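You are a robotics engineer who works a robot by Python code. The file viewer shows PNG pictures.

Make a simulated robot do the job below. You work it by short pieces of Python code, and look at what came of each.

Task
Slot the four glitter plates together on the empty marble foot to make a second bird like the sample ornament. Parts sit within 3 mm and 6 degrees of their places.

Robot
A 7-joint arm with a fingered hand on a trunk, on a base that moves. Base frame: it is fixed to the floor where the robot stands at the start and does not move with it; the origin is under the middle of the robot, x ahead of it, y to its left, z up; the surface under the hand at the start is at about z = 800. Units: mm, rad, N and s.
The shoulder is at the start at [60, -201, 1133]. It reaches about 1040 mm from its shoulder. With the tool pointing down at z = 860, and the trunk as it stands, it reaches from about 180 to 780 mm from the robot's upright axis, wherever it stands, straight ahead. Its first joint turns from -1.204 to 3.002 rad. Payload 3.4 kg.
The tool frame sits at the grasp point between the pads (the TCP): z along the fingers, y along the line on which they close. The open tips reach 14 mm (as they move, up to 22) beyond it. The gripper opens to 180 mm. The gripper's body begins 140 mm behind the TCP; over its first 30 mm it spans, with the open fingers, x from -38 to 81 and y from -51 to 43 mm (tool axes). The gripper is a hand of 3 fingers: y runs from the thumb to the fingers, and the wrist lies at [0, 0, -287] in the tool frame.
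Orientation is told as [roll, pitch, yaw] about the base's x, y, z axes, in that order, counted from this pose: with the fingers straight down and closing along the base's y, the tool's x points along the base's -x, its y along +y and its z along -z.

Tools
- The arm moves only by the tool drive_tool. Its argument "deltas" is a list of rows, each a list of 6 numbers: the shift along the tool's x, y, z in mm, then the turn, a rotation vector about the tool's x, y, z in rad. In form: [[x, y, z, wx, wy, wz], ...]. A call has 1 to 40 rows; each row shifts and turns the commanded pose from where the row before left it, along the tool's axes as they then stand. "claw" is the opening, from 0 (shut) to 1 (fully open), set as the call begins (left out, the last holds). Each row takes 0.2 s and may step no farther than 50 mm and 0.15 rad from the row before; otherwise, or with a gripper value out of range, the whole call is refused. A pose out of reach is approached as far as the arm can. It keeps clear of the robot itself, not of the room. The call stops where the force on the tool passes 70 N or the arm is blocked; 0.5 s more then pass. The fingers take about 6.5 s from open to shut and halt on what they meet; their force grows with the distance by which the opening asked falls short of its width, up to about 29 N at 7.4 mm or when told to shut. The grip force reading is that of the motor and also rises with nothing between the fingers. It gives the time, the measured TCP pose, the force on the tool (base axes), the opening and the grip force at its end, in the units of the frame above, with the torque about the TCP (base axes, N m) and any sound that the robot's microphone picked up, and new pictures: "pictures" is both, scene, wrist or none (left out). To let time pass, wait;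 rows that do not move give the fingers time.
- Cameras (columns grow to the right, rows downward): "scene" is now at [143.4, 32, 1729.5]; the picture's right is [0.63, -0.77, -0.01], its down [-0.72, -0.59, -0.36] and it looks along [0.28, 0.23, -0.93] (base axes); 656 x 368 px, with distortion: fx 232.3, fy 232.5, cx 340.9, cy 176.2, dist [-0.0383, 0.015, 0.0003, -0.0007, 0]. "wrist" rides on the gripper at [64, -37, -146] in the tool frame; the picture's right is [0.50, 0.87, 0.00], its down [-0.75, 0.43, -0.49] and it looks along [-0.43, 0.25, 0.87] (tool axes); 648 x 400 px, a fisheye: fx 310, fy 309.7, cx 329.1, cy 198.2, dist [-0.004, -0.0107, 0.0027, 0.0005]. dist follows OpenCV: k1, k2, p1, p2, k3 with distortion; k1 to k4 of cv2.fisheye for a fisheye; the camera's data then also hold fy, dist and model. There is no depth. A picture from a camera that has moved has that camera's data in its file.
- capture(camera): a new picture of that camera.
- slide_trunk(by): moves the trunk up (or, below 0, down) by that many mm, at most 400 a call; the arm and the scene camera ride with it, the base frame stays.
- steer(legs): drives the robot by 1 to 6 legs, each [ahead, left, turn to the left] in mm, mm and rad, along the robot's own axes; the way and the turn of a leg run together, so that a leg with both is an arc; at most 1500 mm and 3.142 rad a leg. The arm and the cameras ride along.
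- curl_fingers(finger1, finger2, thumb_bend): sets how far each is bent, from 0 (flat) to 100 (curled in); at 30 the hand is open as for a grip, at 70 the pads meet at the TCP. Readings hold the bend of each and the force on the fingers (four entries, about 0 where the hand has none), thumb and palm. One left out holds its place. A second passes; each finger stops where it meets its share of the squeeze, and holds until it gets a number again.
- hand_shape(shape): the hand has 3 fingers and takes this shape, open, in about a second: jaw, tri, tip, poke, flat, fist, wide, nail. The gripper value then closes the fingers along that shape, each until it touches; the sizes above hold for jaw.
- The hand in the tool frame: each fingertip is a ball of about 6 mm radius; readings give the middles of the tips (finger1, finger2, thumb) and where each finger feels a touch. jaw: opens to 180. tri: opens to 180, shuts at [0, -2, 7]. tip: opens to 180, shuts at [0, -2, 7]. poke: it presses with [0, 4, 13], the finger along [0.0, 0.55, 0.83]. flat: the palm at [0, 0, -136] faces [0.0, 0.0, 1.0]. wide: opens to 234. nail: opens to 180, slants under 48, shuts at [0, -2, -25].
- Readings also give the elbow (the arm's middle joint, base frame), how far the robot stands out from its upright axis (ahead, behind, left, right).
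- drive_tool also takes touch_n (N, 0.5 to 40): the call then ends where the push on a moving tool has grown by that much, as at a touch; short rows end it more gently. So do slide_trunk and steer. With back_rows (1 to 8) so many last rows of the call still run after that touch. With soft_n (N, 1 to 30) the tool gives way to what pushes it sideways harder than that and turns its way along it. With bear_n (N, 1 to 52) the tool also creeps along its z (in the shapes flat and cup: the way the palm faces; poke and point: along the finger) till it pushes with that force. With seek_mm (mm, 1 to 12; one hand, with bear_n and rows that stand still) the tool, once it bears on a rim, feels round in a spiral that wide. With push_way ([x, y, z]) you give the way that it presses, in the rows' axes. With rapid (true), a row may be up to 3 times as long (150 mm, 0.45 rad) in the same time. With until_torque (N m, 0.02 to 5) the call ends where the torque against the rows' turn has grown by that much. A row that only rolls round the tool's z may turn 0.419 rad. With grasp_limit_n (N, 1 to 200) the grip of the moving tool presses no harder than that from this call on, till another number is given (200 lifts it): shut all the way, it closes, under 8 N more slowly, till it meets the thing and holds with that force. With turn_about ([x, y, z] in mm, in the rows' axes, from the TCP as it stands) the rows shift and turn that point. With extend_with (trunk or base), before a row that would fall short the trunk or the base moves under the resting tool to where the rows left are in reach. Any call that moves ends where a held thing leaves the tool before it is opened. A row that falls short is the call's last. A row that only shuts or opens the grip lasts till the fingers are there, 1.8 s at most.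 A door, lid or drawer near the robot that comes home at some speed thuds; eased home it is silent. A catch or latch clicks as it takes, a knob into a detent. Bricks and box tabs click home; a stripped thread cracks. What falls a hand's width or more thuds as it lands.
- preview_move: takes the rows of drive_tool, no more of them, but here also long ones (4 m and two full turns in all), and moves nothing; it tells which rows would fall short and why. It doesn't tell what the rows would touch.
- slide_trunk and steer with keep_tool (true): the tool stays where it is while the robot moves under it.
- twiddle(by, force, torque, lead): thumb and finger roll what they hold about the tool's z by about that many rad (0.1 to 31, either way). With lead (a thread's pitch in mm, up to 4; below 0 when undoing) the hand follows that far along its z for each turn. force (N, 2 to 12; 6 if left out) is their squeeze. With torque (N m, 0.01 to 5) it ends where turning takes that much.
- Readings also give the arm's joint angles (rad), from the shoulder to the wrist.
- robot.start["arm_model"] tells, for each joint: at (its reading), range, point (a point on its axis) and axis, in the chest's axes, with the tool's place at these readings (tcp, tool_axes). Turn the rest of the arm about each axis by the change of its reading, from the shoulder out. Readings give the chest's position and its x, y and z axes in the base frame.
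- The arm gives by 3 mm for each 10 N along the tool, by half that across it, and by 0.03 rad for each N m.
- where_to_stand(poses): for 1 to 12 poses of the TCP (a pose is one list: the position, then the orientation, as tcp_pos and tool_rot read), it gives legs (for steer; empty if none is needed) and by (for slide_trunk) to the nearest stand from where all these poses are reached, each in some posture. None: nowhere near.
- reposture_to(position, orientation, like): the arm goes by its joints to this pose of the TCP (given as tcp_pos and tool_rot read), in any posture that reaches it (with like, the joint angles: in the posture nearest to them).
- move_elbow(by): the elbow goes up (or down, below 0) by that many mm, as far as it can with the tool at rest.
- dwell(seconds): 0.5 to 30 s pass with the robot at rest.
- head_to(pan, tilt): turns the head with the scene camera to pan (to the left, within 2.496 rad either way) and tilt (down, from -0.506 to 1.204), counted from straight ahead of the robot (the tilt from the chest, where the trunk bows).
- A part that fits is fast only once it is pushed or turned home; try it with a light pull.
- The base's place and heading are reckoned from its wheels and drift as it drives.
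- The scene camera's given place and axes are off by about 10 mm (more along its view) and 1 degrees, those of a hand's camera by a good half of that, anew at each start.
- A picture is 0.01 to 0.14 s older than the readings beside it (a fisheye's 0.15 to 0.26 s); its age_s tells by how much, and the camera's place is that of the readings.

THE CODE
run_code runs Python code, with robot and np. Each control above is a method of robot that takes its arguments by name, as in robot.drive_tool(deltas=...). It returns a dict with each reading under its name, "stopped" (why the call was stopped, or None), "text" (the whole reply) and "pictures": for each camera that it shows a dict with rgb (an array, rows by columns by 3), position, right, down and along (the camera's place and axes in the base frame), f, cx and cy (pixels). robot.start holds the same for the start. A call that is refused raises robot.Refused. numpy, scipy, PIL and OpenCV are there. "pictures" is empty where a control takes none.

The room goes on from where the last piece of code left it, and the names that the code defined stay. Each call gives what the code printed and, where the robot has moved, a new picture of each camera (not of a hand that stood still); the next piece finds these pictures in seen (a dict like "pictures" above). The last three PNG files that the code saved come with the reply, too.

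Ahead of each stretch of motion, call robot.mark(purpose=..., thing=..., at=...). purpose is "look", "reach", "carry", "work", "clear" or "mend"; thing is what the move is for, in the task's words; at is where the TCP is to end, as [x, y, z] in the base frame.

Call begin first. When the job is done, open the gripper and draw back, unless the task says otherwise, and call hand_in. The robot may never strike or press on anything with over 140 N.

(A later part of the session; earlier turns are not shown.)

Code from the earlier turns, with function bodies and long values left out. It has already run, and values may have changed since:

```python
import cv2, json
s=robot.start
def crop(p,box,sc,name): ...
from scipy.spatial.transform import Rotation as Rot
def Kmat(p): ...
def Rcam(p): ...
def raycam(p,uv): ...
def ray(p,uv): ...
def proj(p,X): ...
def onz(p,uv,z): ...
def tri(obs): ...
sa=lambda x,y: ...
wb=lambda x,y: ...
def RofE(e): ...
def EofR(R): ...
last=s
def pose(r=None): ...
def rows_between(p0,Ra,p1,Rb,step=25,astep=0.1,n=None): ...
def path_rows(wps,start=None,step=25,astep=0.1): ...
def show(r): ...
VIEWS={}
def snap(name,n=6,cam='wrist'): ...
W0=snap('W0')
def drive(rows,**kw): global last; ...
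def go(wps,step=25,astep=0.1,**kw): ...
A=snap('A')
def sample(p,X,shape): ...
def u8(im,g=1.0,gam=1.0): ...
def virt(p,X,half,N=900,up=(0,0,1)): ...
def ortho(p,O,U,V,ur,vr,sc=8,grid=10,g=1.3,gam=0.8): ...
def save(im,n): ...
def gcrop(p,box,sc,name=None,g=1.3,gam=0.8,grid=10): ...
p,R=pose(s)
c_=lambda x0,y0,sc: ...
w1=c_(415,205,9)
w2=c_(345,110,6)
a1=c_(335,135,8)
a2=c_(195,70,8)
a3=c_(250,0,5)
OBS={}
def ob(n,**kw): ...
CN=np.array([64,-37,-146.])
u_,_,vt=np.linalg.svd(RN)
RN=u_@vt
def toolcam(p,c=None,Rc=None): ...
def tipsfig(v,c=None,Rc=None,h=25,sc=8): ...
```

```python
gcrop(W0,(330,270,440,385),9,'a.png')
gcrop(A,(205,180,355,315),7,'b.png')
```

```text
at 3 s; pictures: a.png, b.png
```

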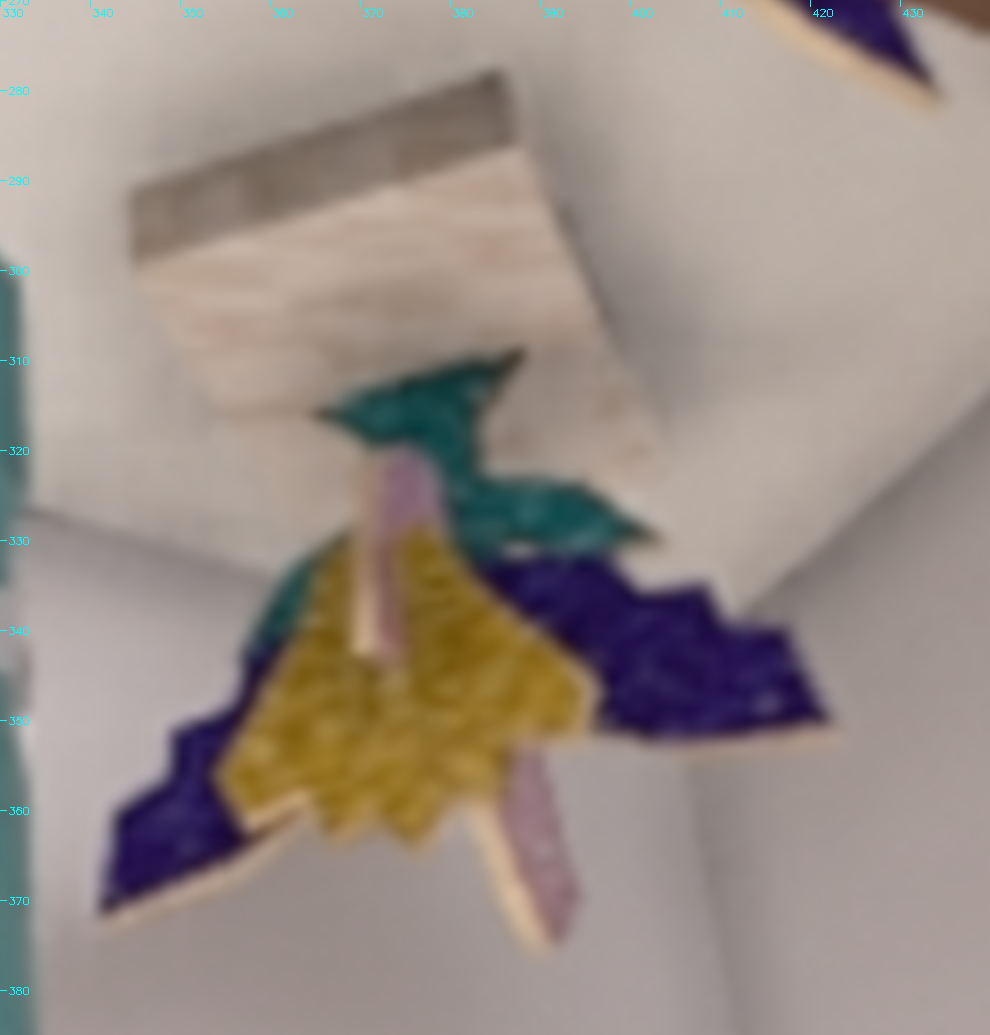

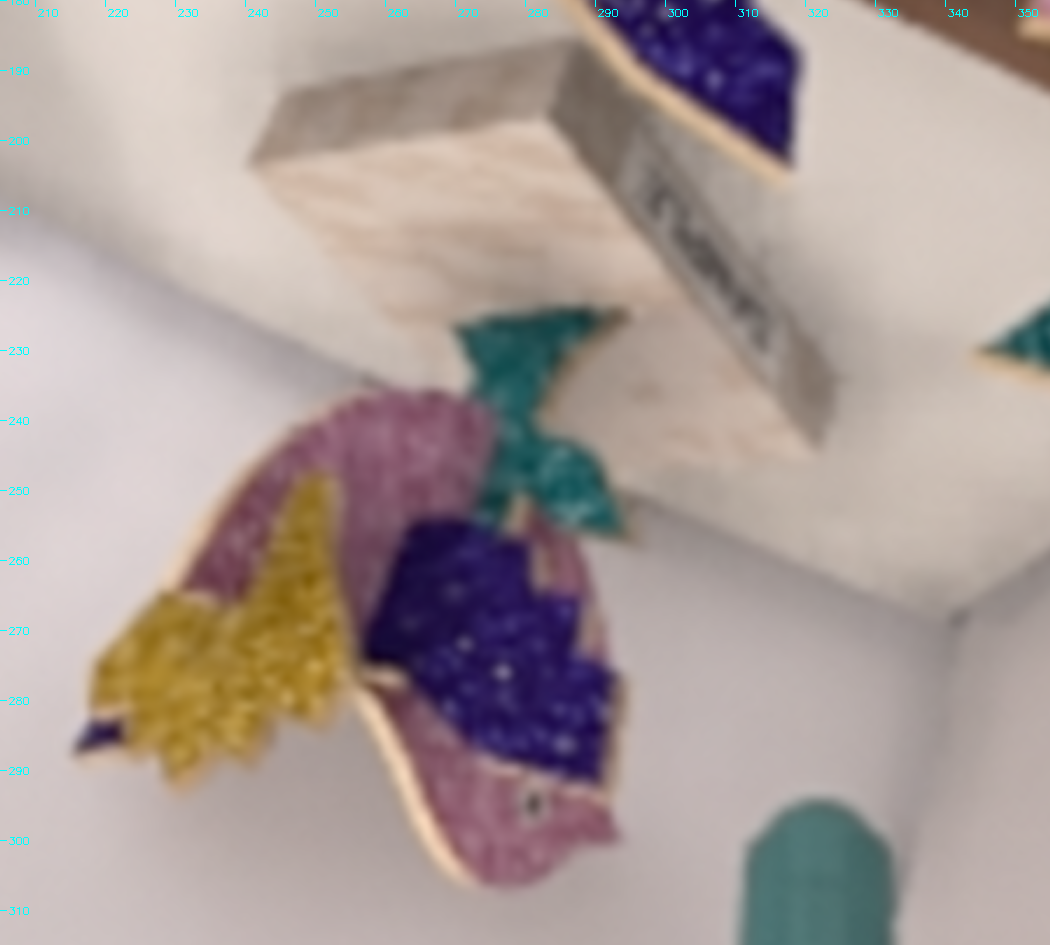

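```python
w3=c_(330,270,9);a4=c_(205,180,7)
ob('sF1',W0=w3(520,148),A=a4(548,118))
ob('sF1b',W0=w3(502,68),A=a4(577,38))
ob('sF2',W0=w3(133,270),A=a4(247,166))
ob('sF2b',W0=w3(130,192),A=a4(283,92))
ob('sWL',W0=w3(835,722),A=a4(603,786))
ob('sWR',W0=w3(98,917),A=a4(72,755))
ob('sG1',W0=w3(526,350),A=a4(612,310))
ob('sG2',W0=w3(312,413),A=a4(453,326))
ob('sLeaf',W0=w3(662,538),A=a4(624,536))
ob('sY',W0=w3(338,836),A=a4(178,786))
ob('tcorner',W0=w3(690,660),A=a4(957,620))
for n,o in list(OBS.items())[16:]: print(n,*tri([(VIEWS[k],uv) for k,uv in o.items()]))
for wps in [[((560,110,965),(0,-0.15,0.6)),((620,170,960),(0,0,1.3)),((643,209,930),(0,0,1.62)),((643,209,860),(0,0,1.62))],
            [((643,209,930),(0,0,1.62)),((560,140,980),(0,0,0.9)),((475,76,900),(0,0,0.17))]]:
    print(robot.preview_move(deltas=path_rows(wps,step=50,astep=.15))['text'])
```

```text
sF1 [721.911  99.071 825.283] [1.22, 1.58]
sF1b [721.691  98.422 803.927] [0.95, 1.24]
sF2 [785.19   50.609 826.694] [1.45, 1.75]
sF2b [784.869  50.703 805.475] [1.39, 1.68]
sWL [722.359 148.007 946.983] [0.92, 1.25]
sWR [830.957  66.988 948.143] [1.03, 1.2]
sG1 [765.897 133.096 830.871] [1.06, 1.35]
sG2 [806.484 108.074 827.424] [1.03, 1.26]
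sLeaf [752.276 146.542 885.504] [0.86, 1.13]
sY [779.063  83.728 956.674] [1.12, 1.36]
tcorner [873.953 275.777 805.441] [0.09, 0.12]
every row is in reach
fingertips at the last pose, as now bent (base frame): [[597.0, 127.0, 852.0], [589.0, 293.0, 852.0], [737.0, 217.0, 853.0]]
every row is in reach
fingertips at the last pose, as now bent (base frame): [[383.0, 113.0, 892.0], [546.0, 141.0, 892.0], [488.0, -15.0, 892.0]]
at 3 s; pictures: scene, wrist
```

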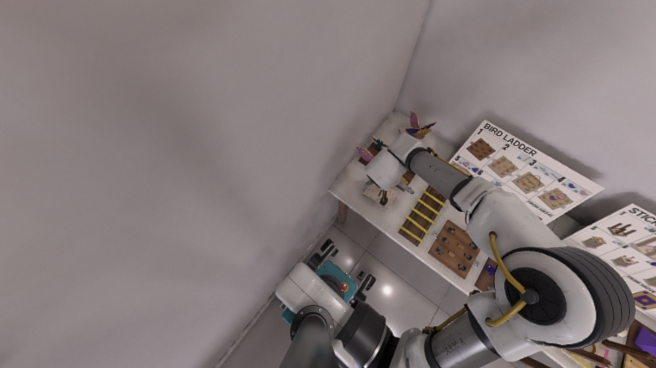

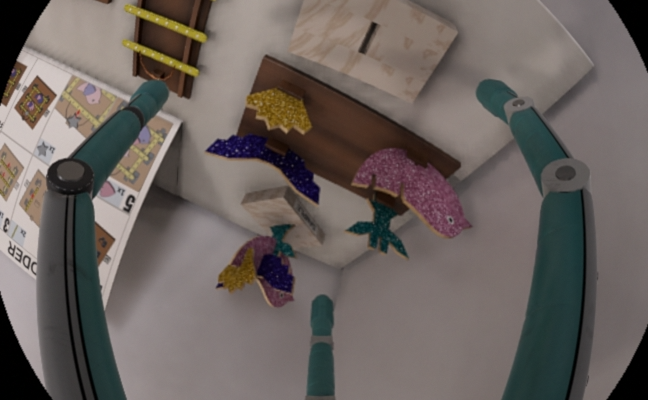

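```python
robot.mark(purpose='reach',thing='green glitter plate (stem)',at=[643,209,865])
go([((545,120,950),(0,-0.12,0.6))],step=15,astep=0.08,claw=0.65)
B=snap('B')
go([((600,165,945),(0,0,1.3))],step=15,astep=0.08,claw=0.3)
C=snap('C')
gcrop(B,(0,0,648,400),2,'a.png',grid=50);gcrop(C,(0,0,648,400),2,'b.png',grid=50)
for v in (B,C):
    p,R=pose(v['read']); print((v['position']-p)@R, Rot.from_matrix(R.T@Rcam(v)@RN.T).as_rotvec())
```

```text
stopped None; t 5.8; tcp_pos [542.3, 122.8, 948.8]; tool_rot [0.004, -0.126, 0.598]; force [-0.7, -0.2, 0.1]; torque [0.01, 0.02, -0.02]; grip_width 117.9; finger_force 0.0; finger forces [0.0, 0.1, 0.0, 0.1, 0.0, 0.0]; fingertips [[55.7, 33.2, 8.2], [-56.3, 32.0, 8.0], [-0.3, -65.1, 7.5]]; joint angles [2.33, 0.101, -2.152, 1.496, -0.927, 1.101, 2.07]; elbow [382.3, -215.1, 1343.5]; chest position [44.0, -1.7, 1135.4]; 
stopped None; t 8.2; tcp_pos [599.9, 167.3, 944.2]; tool_rot [0.003, 0.003, 1.302]; force [-0.7, 0.4, -0.2]; torque [0.01, -0.04, -0.02]; grip_width 53.8; finger_force 0.1; finger forces [0.1, 0.1, 0.0, 0.1, 0.0, 0.0]; fingertips [[29.7, 17.2, 7.4], [-28.3, 16.3, 8.4], [0.5, -32.6, 7.6]]; joint angles [2.128, -0.089, -2.065, 0.995, -0.925, 1.405, 1.19]; elbow [415.3, -140.5, 1275.7]; chest position [45.9, -1.3, 1135.4]; 
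[  65.394  -37.279 -145.521] [0.004 0.001 0.003]
[  67.1    -35.454 -146.006] [-0.001  0.001 -0.001]
at 8 s; pictures: scene, wrist, a.png, b.png
```

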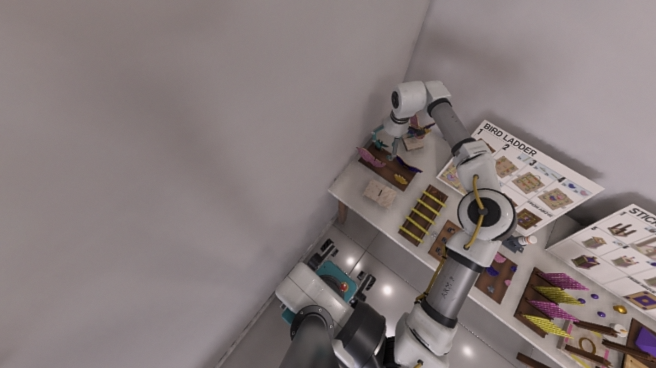

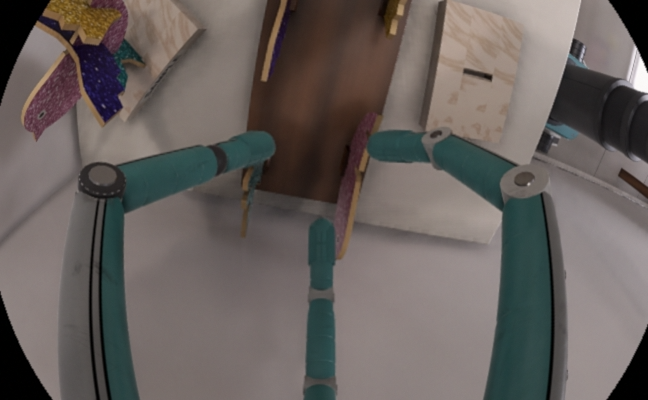

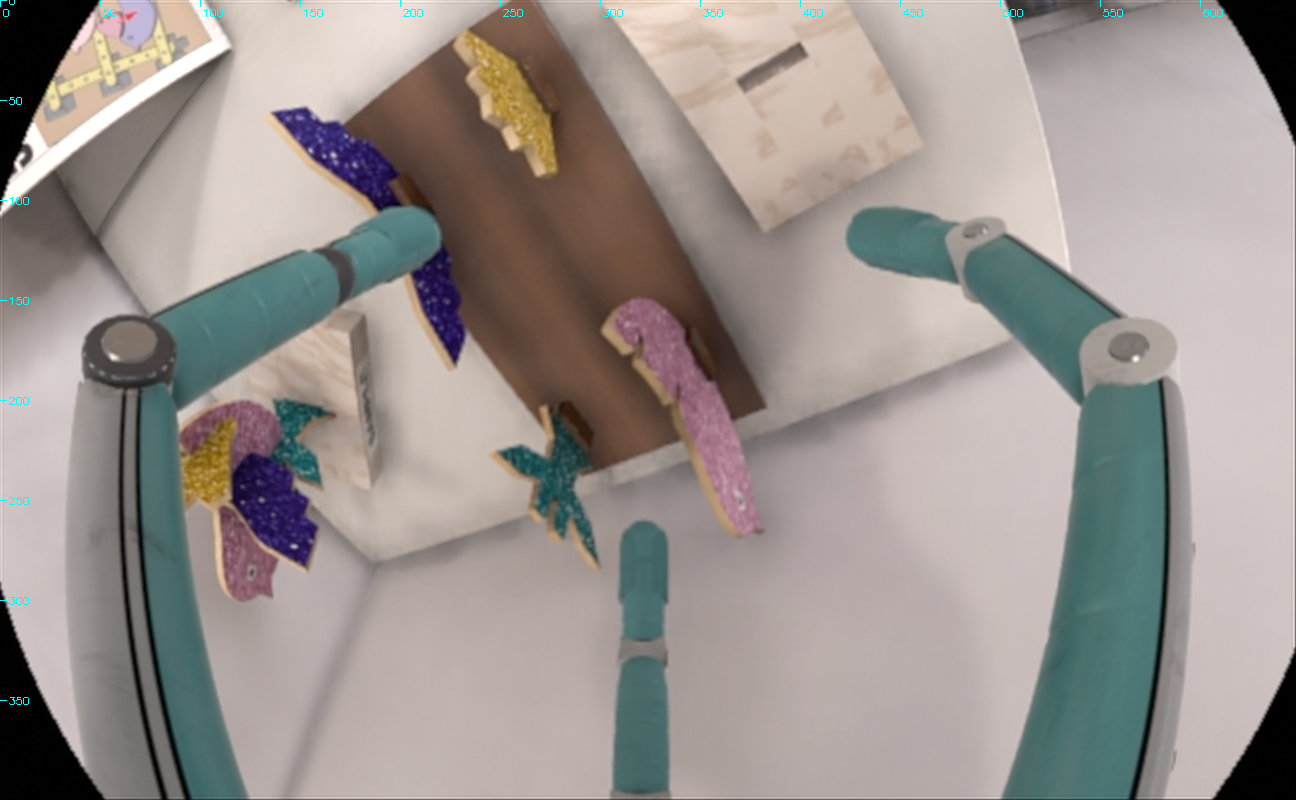

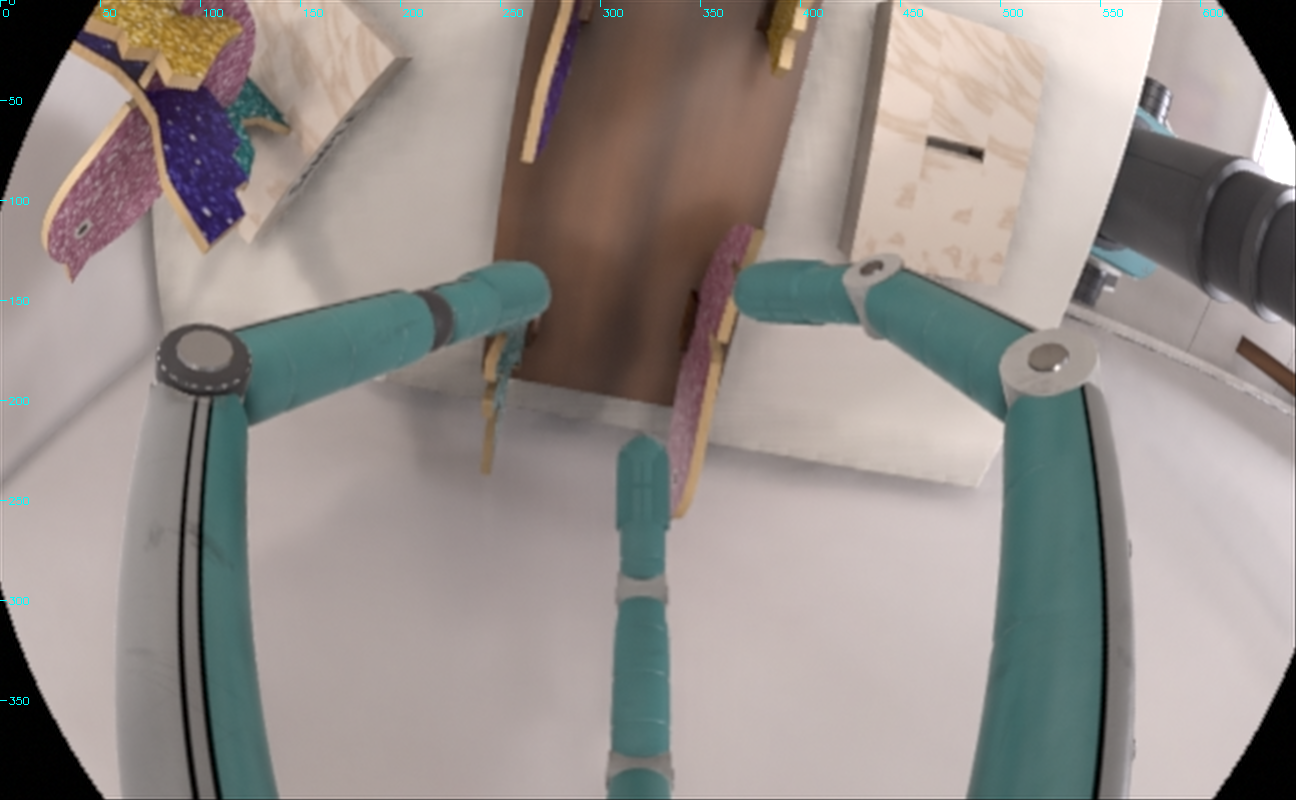

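```python
gcrop(B,(300,0,480,130),6,'a.png')
gcrop(B,(235,140,395,295),7,'b.png')
gcrop(B,(125,0,295,190),6,'c.png')
```

```text
at 8 s; pictures: a.png, b.png, c.png
```

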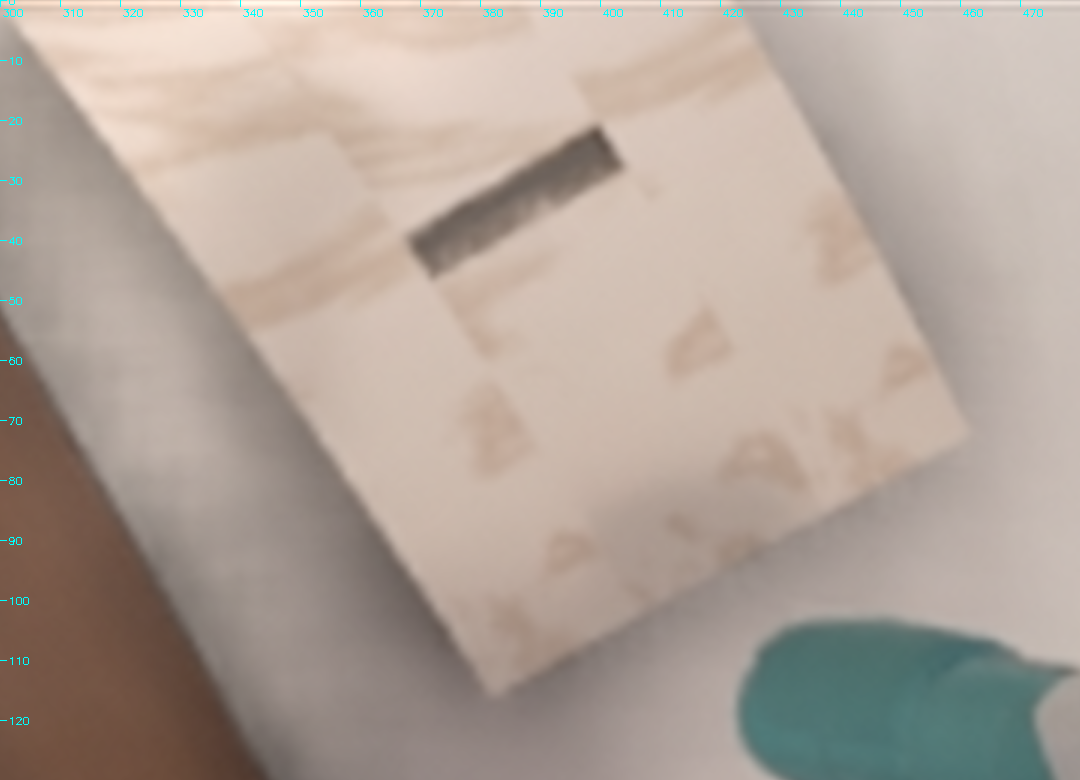

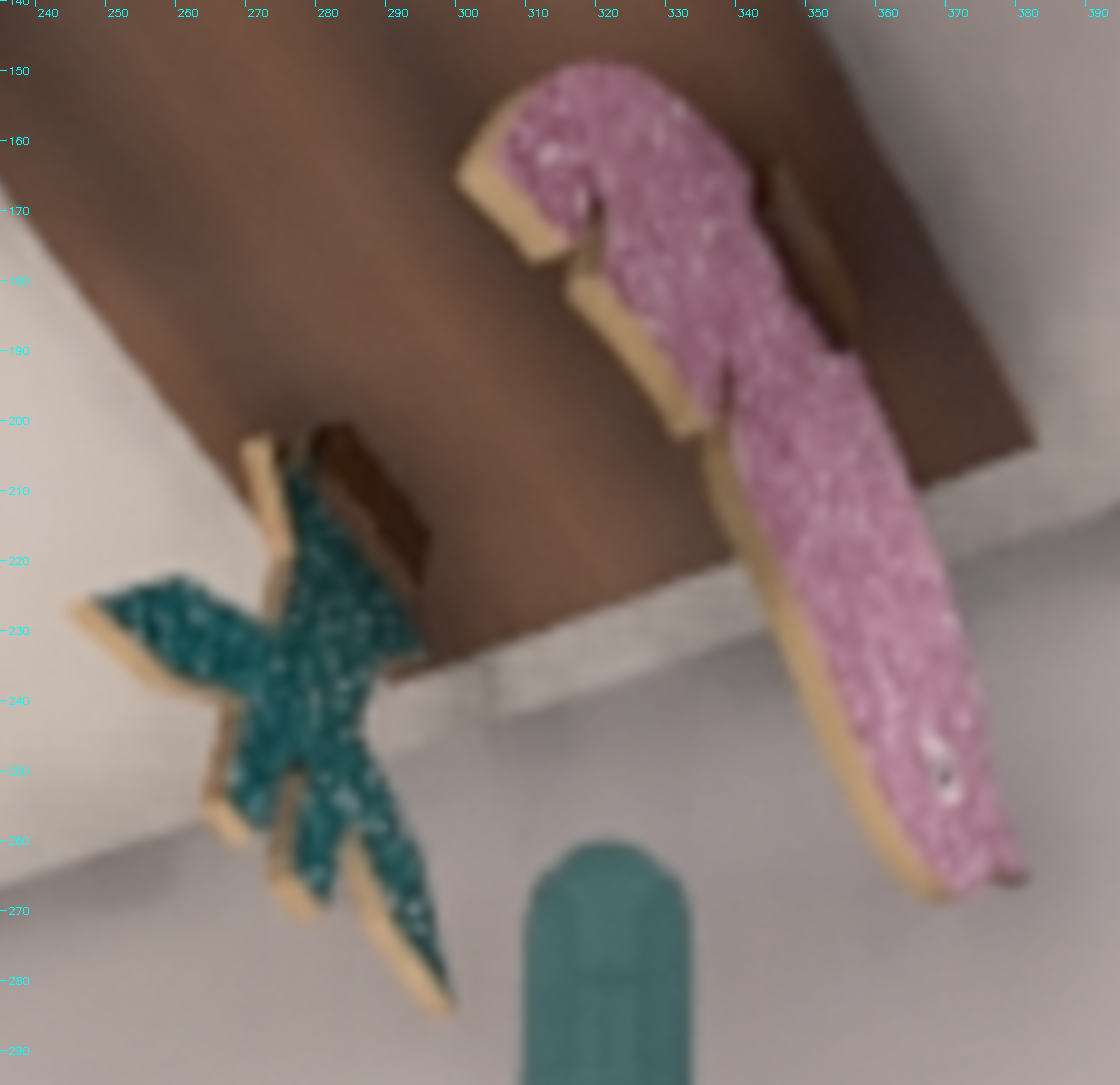

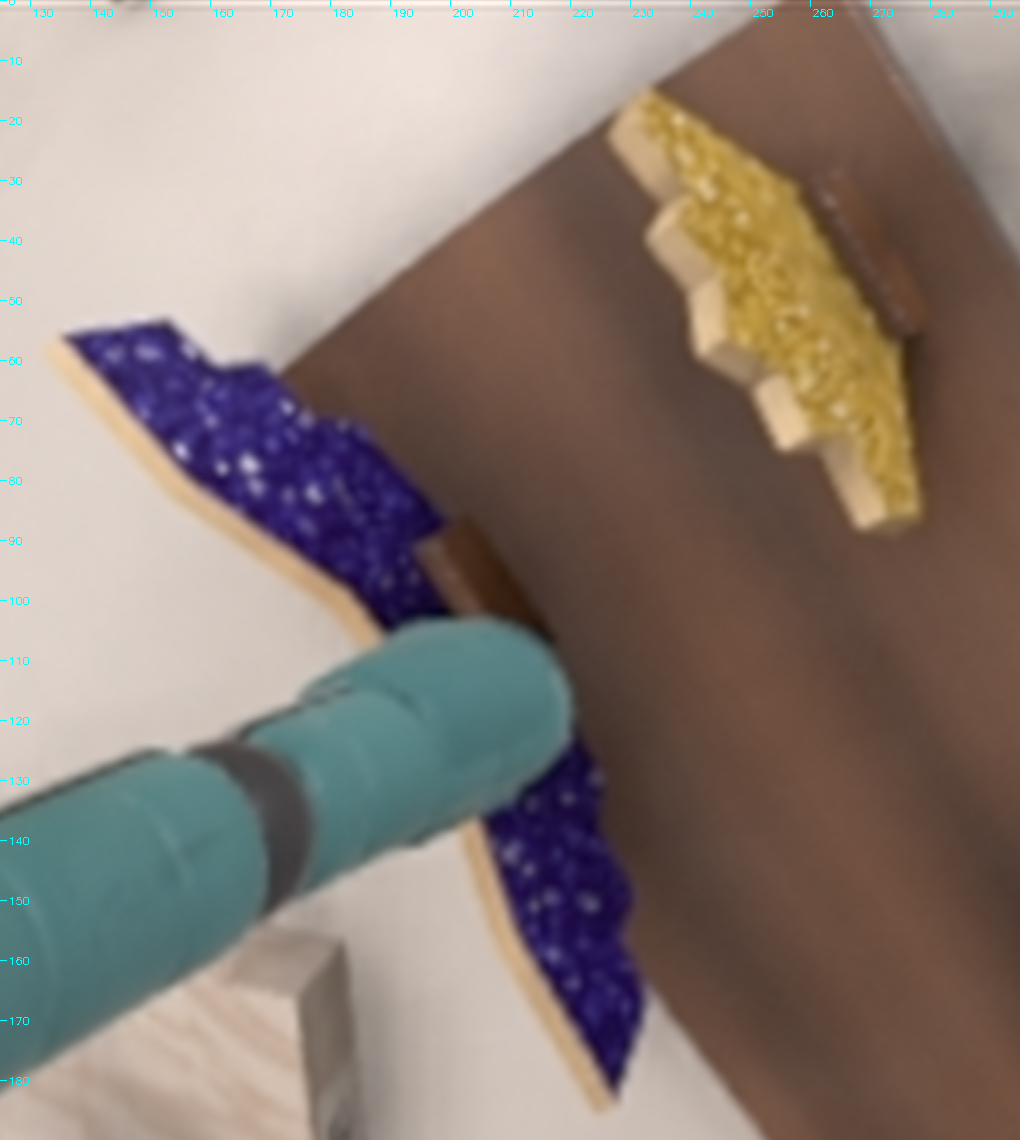

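```python
gcrop(C,(375,0,545,150),7,'a.png')
gcrop(C,(225,60,395,270),6,'b.png')
gcrop(C,(10,0,215,150),6,'c.png')
```

```text
at 8 s; pictures: a.png, b.png, c.png
```

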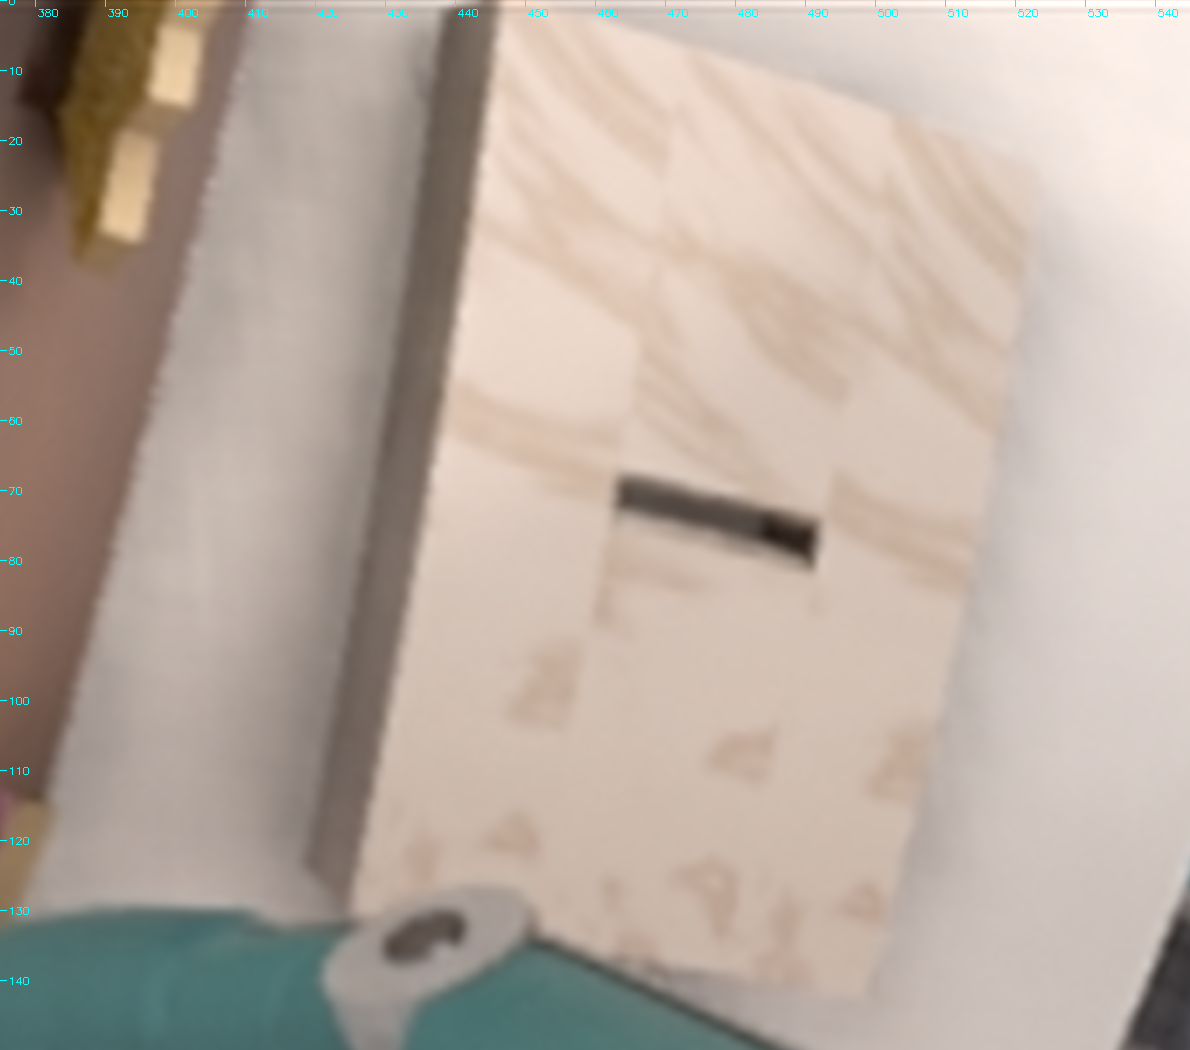

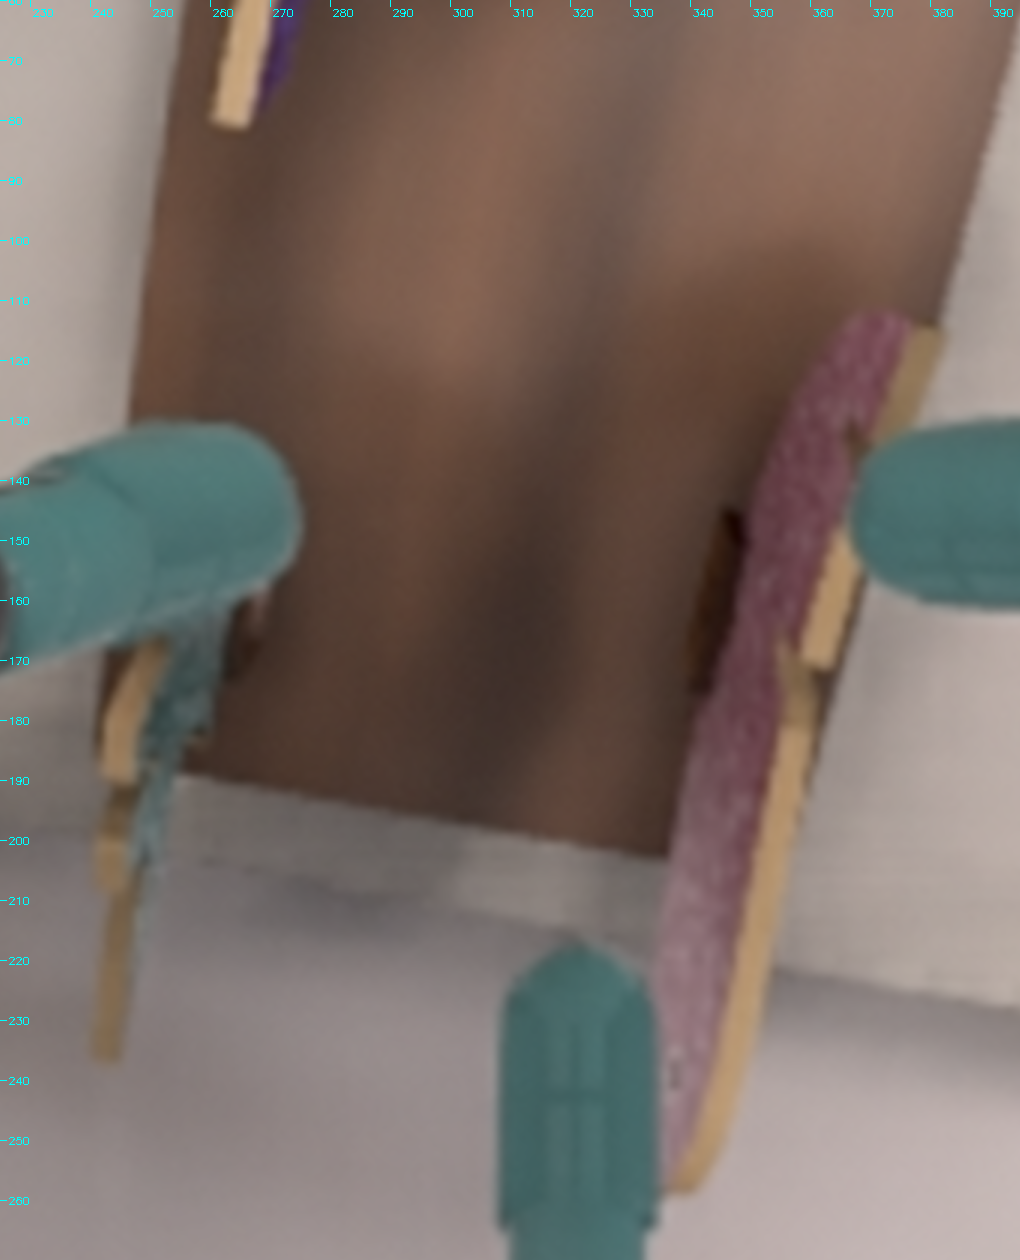

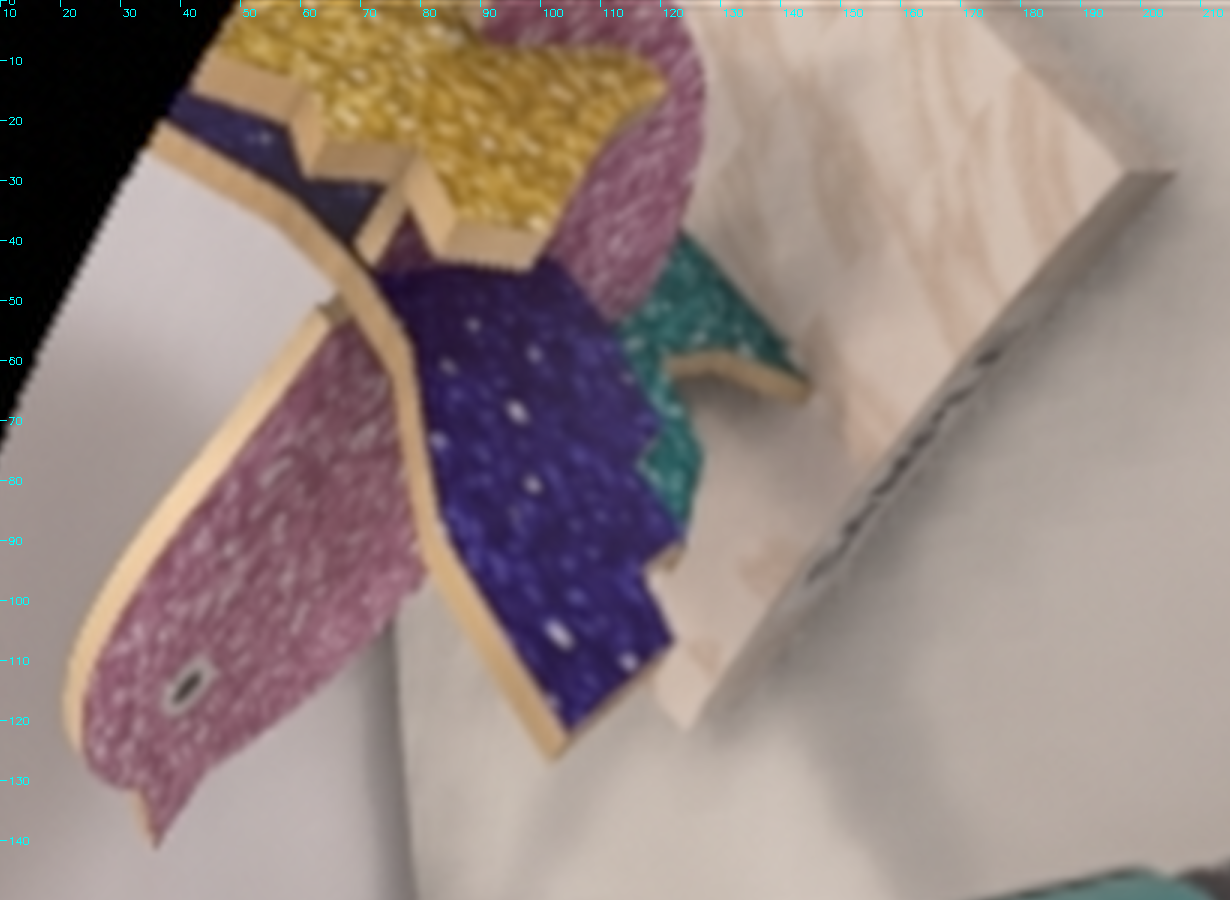

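```python
gcrop(B,(80,145,210,310),7,'a.png')
ims=[ortho(v,(0,0,825),(0,1,0),(1,0,0),(160,0),(410,540),sc=4,grid=20,g=1.0,gam=1.5) for v in (W0,A,B,C)]
save(np.vstack([np.hstack(ims[:2]),np.hstack(ims[2:])]),'b.png')
```

```text
at 8 s; pictures: a.png, b.png
```

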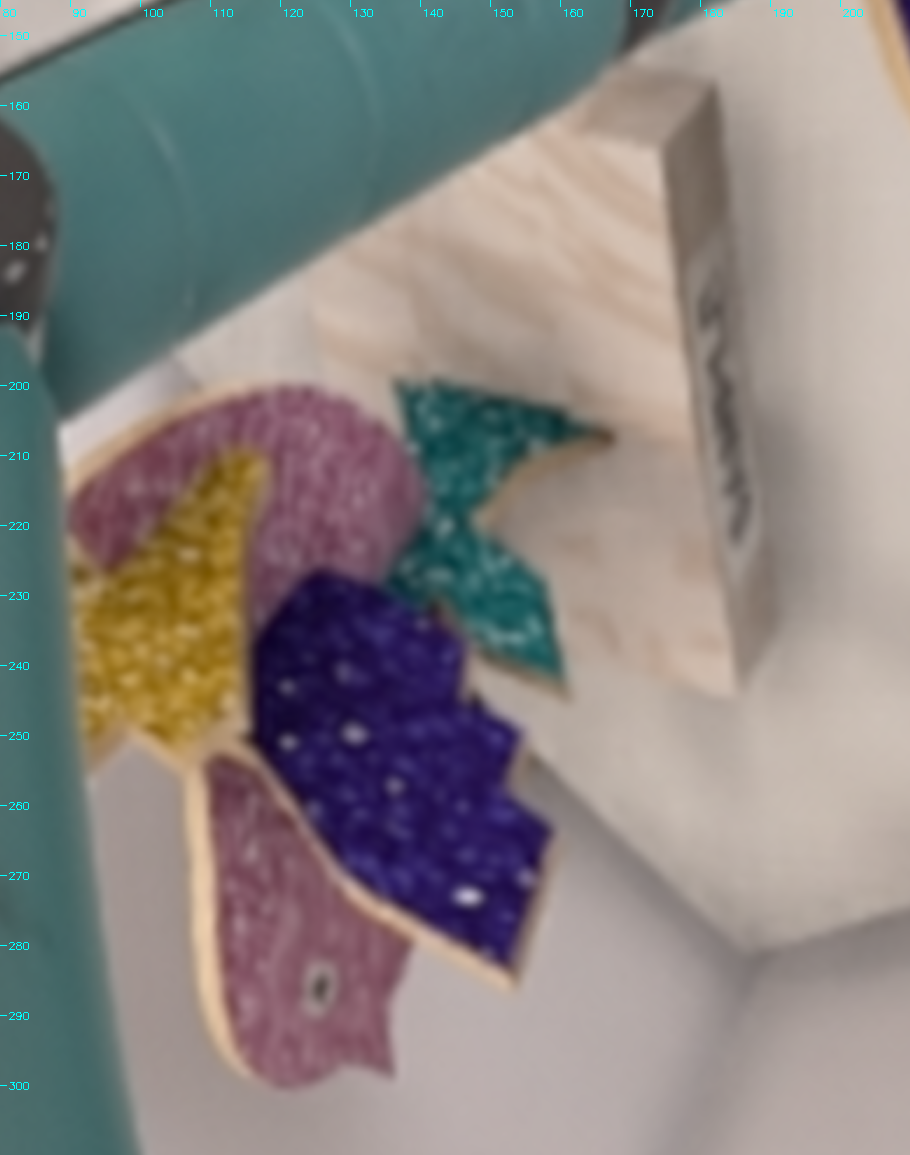

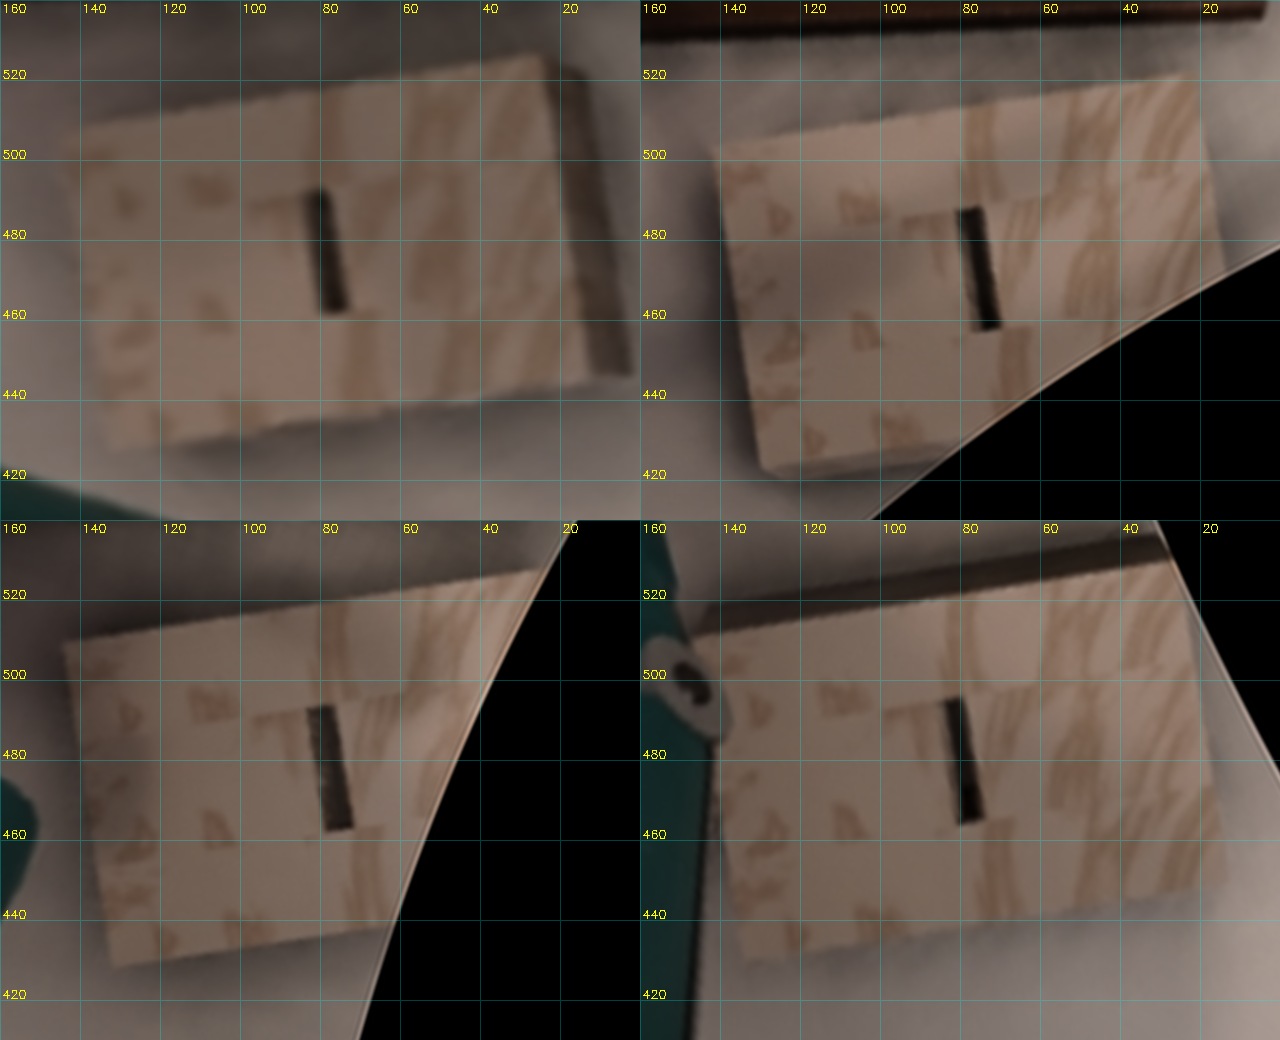

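```python
b1=c_(300,0,6);b2=c_(235,140,7);b3=c_(125,0,6);b4=c_(80,145,7);c1=c_(375,0,7);c2=c_(225,60,6);c3=c_(10,0,6)
for k in ['slotN','slotF','tcorner','sY']: OBS.pop(k,None)
ob('slotNR',A=a3(609,104),B=b1(599,123),C=c1(821,522))
ob('slotFR',A=a3(539,257),B=b1(406,237),C=c1(618,473))
ob('footNL',B=b1(971,433),C=c1(868,1000)); ob('footFL',B=b1(494,699))
ob('rackNL',B=b2(1038,446)); ob('beak',B=b2(1030,878)); ob('eye',B=b2(944,772))
ob('ptail',B=b2(492,167),C=c2(880,470)); OBS['ptail'].pop('C')
ob('gL',B=b2(455,1008),C=c2(120,1064)); ob('gR',B=b2(90,599))
ob('bL',B=b3(617,1103),C=c2(248,129)); ob('bR',B=b3(62,336))
ob('yTop',B=b3(728,345)); ob('yL',B=b3(884,521),C=c1(143,243))
ob('sF1',B=b4(662,149),C=c3(1127,171)); ob('sF1b',B=b4(715,82),C=c3(1178,172))
ob('sF3',A=a4(820,452),B=b4(736,697),C=c3(688,732))
ob('sWL',B=b4(513,971),C=c3(570,737))
ob('sEye',A=a4(533,803),B=b4(320,987),C=c3(188,687))
ob('sBeak',A=a4(621,840),B=b4(395,1079),C=c3(157,850))
ob('sW2',A=a4(615,675),B=b4(553,828),C=c3(676,640),W0=w3(790,628))
ob('sG2',B=b4(392,380),C=c3(683,230))
# automatic patch matches on a plane
def gray(im): return cv2.cvtColor(im.astype(np.float32),cv2.COLOR_RGB2GRAY)
def hp(g,s_=12): return cv2.GaussianBlur(g,(0,0),1.5)-cv2.GaussianBlur(g,(0,0),s_)
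def patch(p,X,U,V,half,sc=4):
    t=np.arange(-half*sc,half*sc+1)/sc
    G=np.array(X)+t[None,:,None]*np.array(U)+t[:,None,None]*np.array(V)
    return sample(p,G,G.shape[:2])
def inview(p,X,m=3):
    uv=proj(p,X); return bool(np.all((uv[:,0]>m)&(uv[:,0]<647-m)&(uv[:,1]>m)&(uv[:,1]<399-m)))
def match(pa,pb,X,U,V,half=8,srch=10,sc=4,Xb=None):
    U,V,X=np.array(U,float),np.array(V,float),np.array(X,float); Xb=X if Xb is None else np.array(Xb,float)
    pad=4
    T=hp(gray(patch(pa,X,U,V,half+pad,sc)))[pad*sc:-pad*sc,pad*sc:-pad*sc]
    I=hp(gray(patch(pb,Xb,U,V,half+srch+pad,sc)))[pad*sc:-pad*sc,pad*sc:-pad*sc]
    m=cv2.matchTemplate(I,T,cv2.TM_CCOEFF_NORMED); j,i=np.unravel_index(m.argmax(),m.shape)
    if not(0<i<m.shape[1]-1 and 0<j<m.shape[0]-1): return None,0,None
    di=.5*(m[j,i-1]-m[j,i+1])/(m[j,i-1]-2*m[j,i]+m[j,i+1]); dj=.5*(m[j-1,i]-m[j+1,i])/(m[j-1,i]-2*m[j,i]+m[j+1,i])
    d=np.array([(i+di)/sc-srch,(j+dj)/sc-srch]); Y=Xb+d[0]*U+d[1]*V
    if not inview(pb,[Y+half*(a*U+b*V) for a in(-1,1) for b in(-1,1)]): return None,0,None
    return proj(pb,Y)[0],float(m.max()),d
FP=[(486,125),(488,105),(456,124),(458,104),(434,97),(433,116),(501,75),(445,68),(492,55),(470,50),(497,35)]
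for i,(x,y) in enumerate(FP):
    X=(x,y,825); o={'A':proj(A,X)[0]}
    for k in ('W0','B','C'):
        uv,sc_,d=match(A,VIEWS[k],X,(1,0,0),(0,1,0),half=7,srch=12)
        print(i,k,round(sc_,2),d,end=' | ')
        if sc_>0.8: o[k]=uv
    print()
    if len(o)>1: OBS['ft%d'%i]=o
```

```text
0 W0 0.91 [3.793 2.814] | 0 B 0.93 [5.656 2.287] | 0 C 0.87 [6.84  4.627] | 
1 W0 0.84 [4.602 3.484] | 1 B 0.92 [5.859 2.346] | 1 C 0.92 [7.467 4.93 ] | 
2 W0 0.89 [3.987 2.853] | 2 B 0.94 [5.159 2.386] | 2 C 0.97 [6.678 4.499] | 
3 W0 0.91 [4.135 3.121] | 3 B 0.98 [5.361 2.15 ] | 3 C 0.98 [7.045 4.453] | 
4 W0 0.8 [4.318 3.284] | 4 B 0.91 [5.417 2.222] | 4 C 0.85 [6.842 4.188] | 
5 W0 0.92 [4.422 2.892] | 5 B 0.99 [5.317 2.196] | 5 C 0.88 [6.675 4.233] | 
6 W0 0.83 [4.573 3.323] | 6 B 0.92 [5.876 2.023] | 6 C 0.97 [7.65  4.715] | 
7 W0 0.65 [-1.929  0.807] | 7 B 0 None | 7 C 0.56 [ 3.286 -9.316] | 
8 W0 0.9 [4.334 3.47 ] | 8 B 0.98 [5.571 1.82 ] | 8 C 0.97 [7.471 4.333] | 
9 W0 0.84 [4.112 3.447] | 9 B 0 None | 9 C 0.96 [7.379 4.146] | 
10 W0 0.88 [4.442 3.385] | 10 B 0 None | 10 C 0.99 [7.634 4.207] |
at 8 s; pictures: none, as the robot has not moved
```

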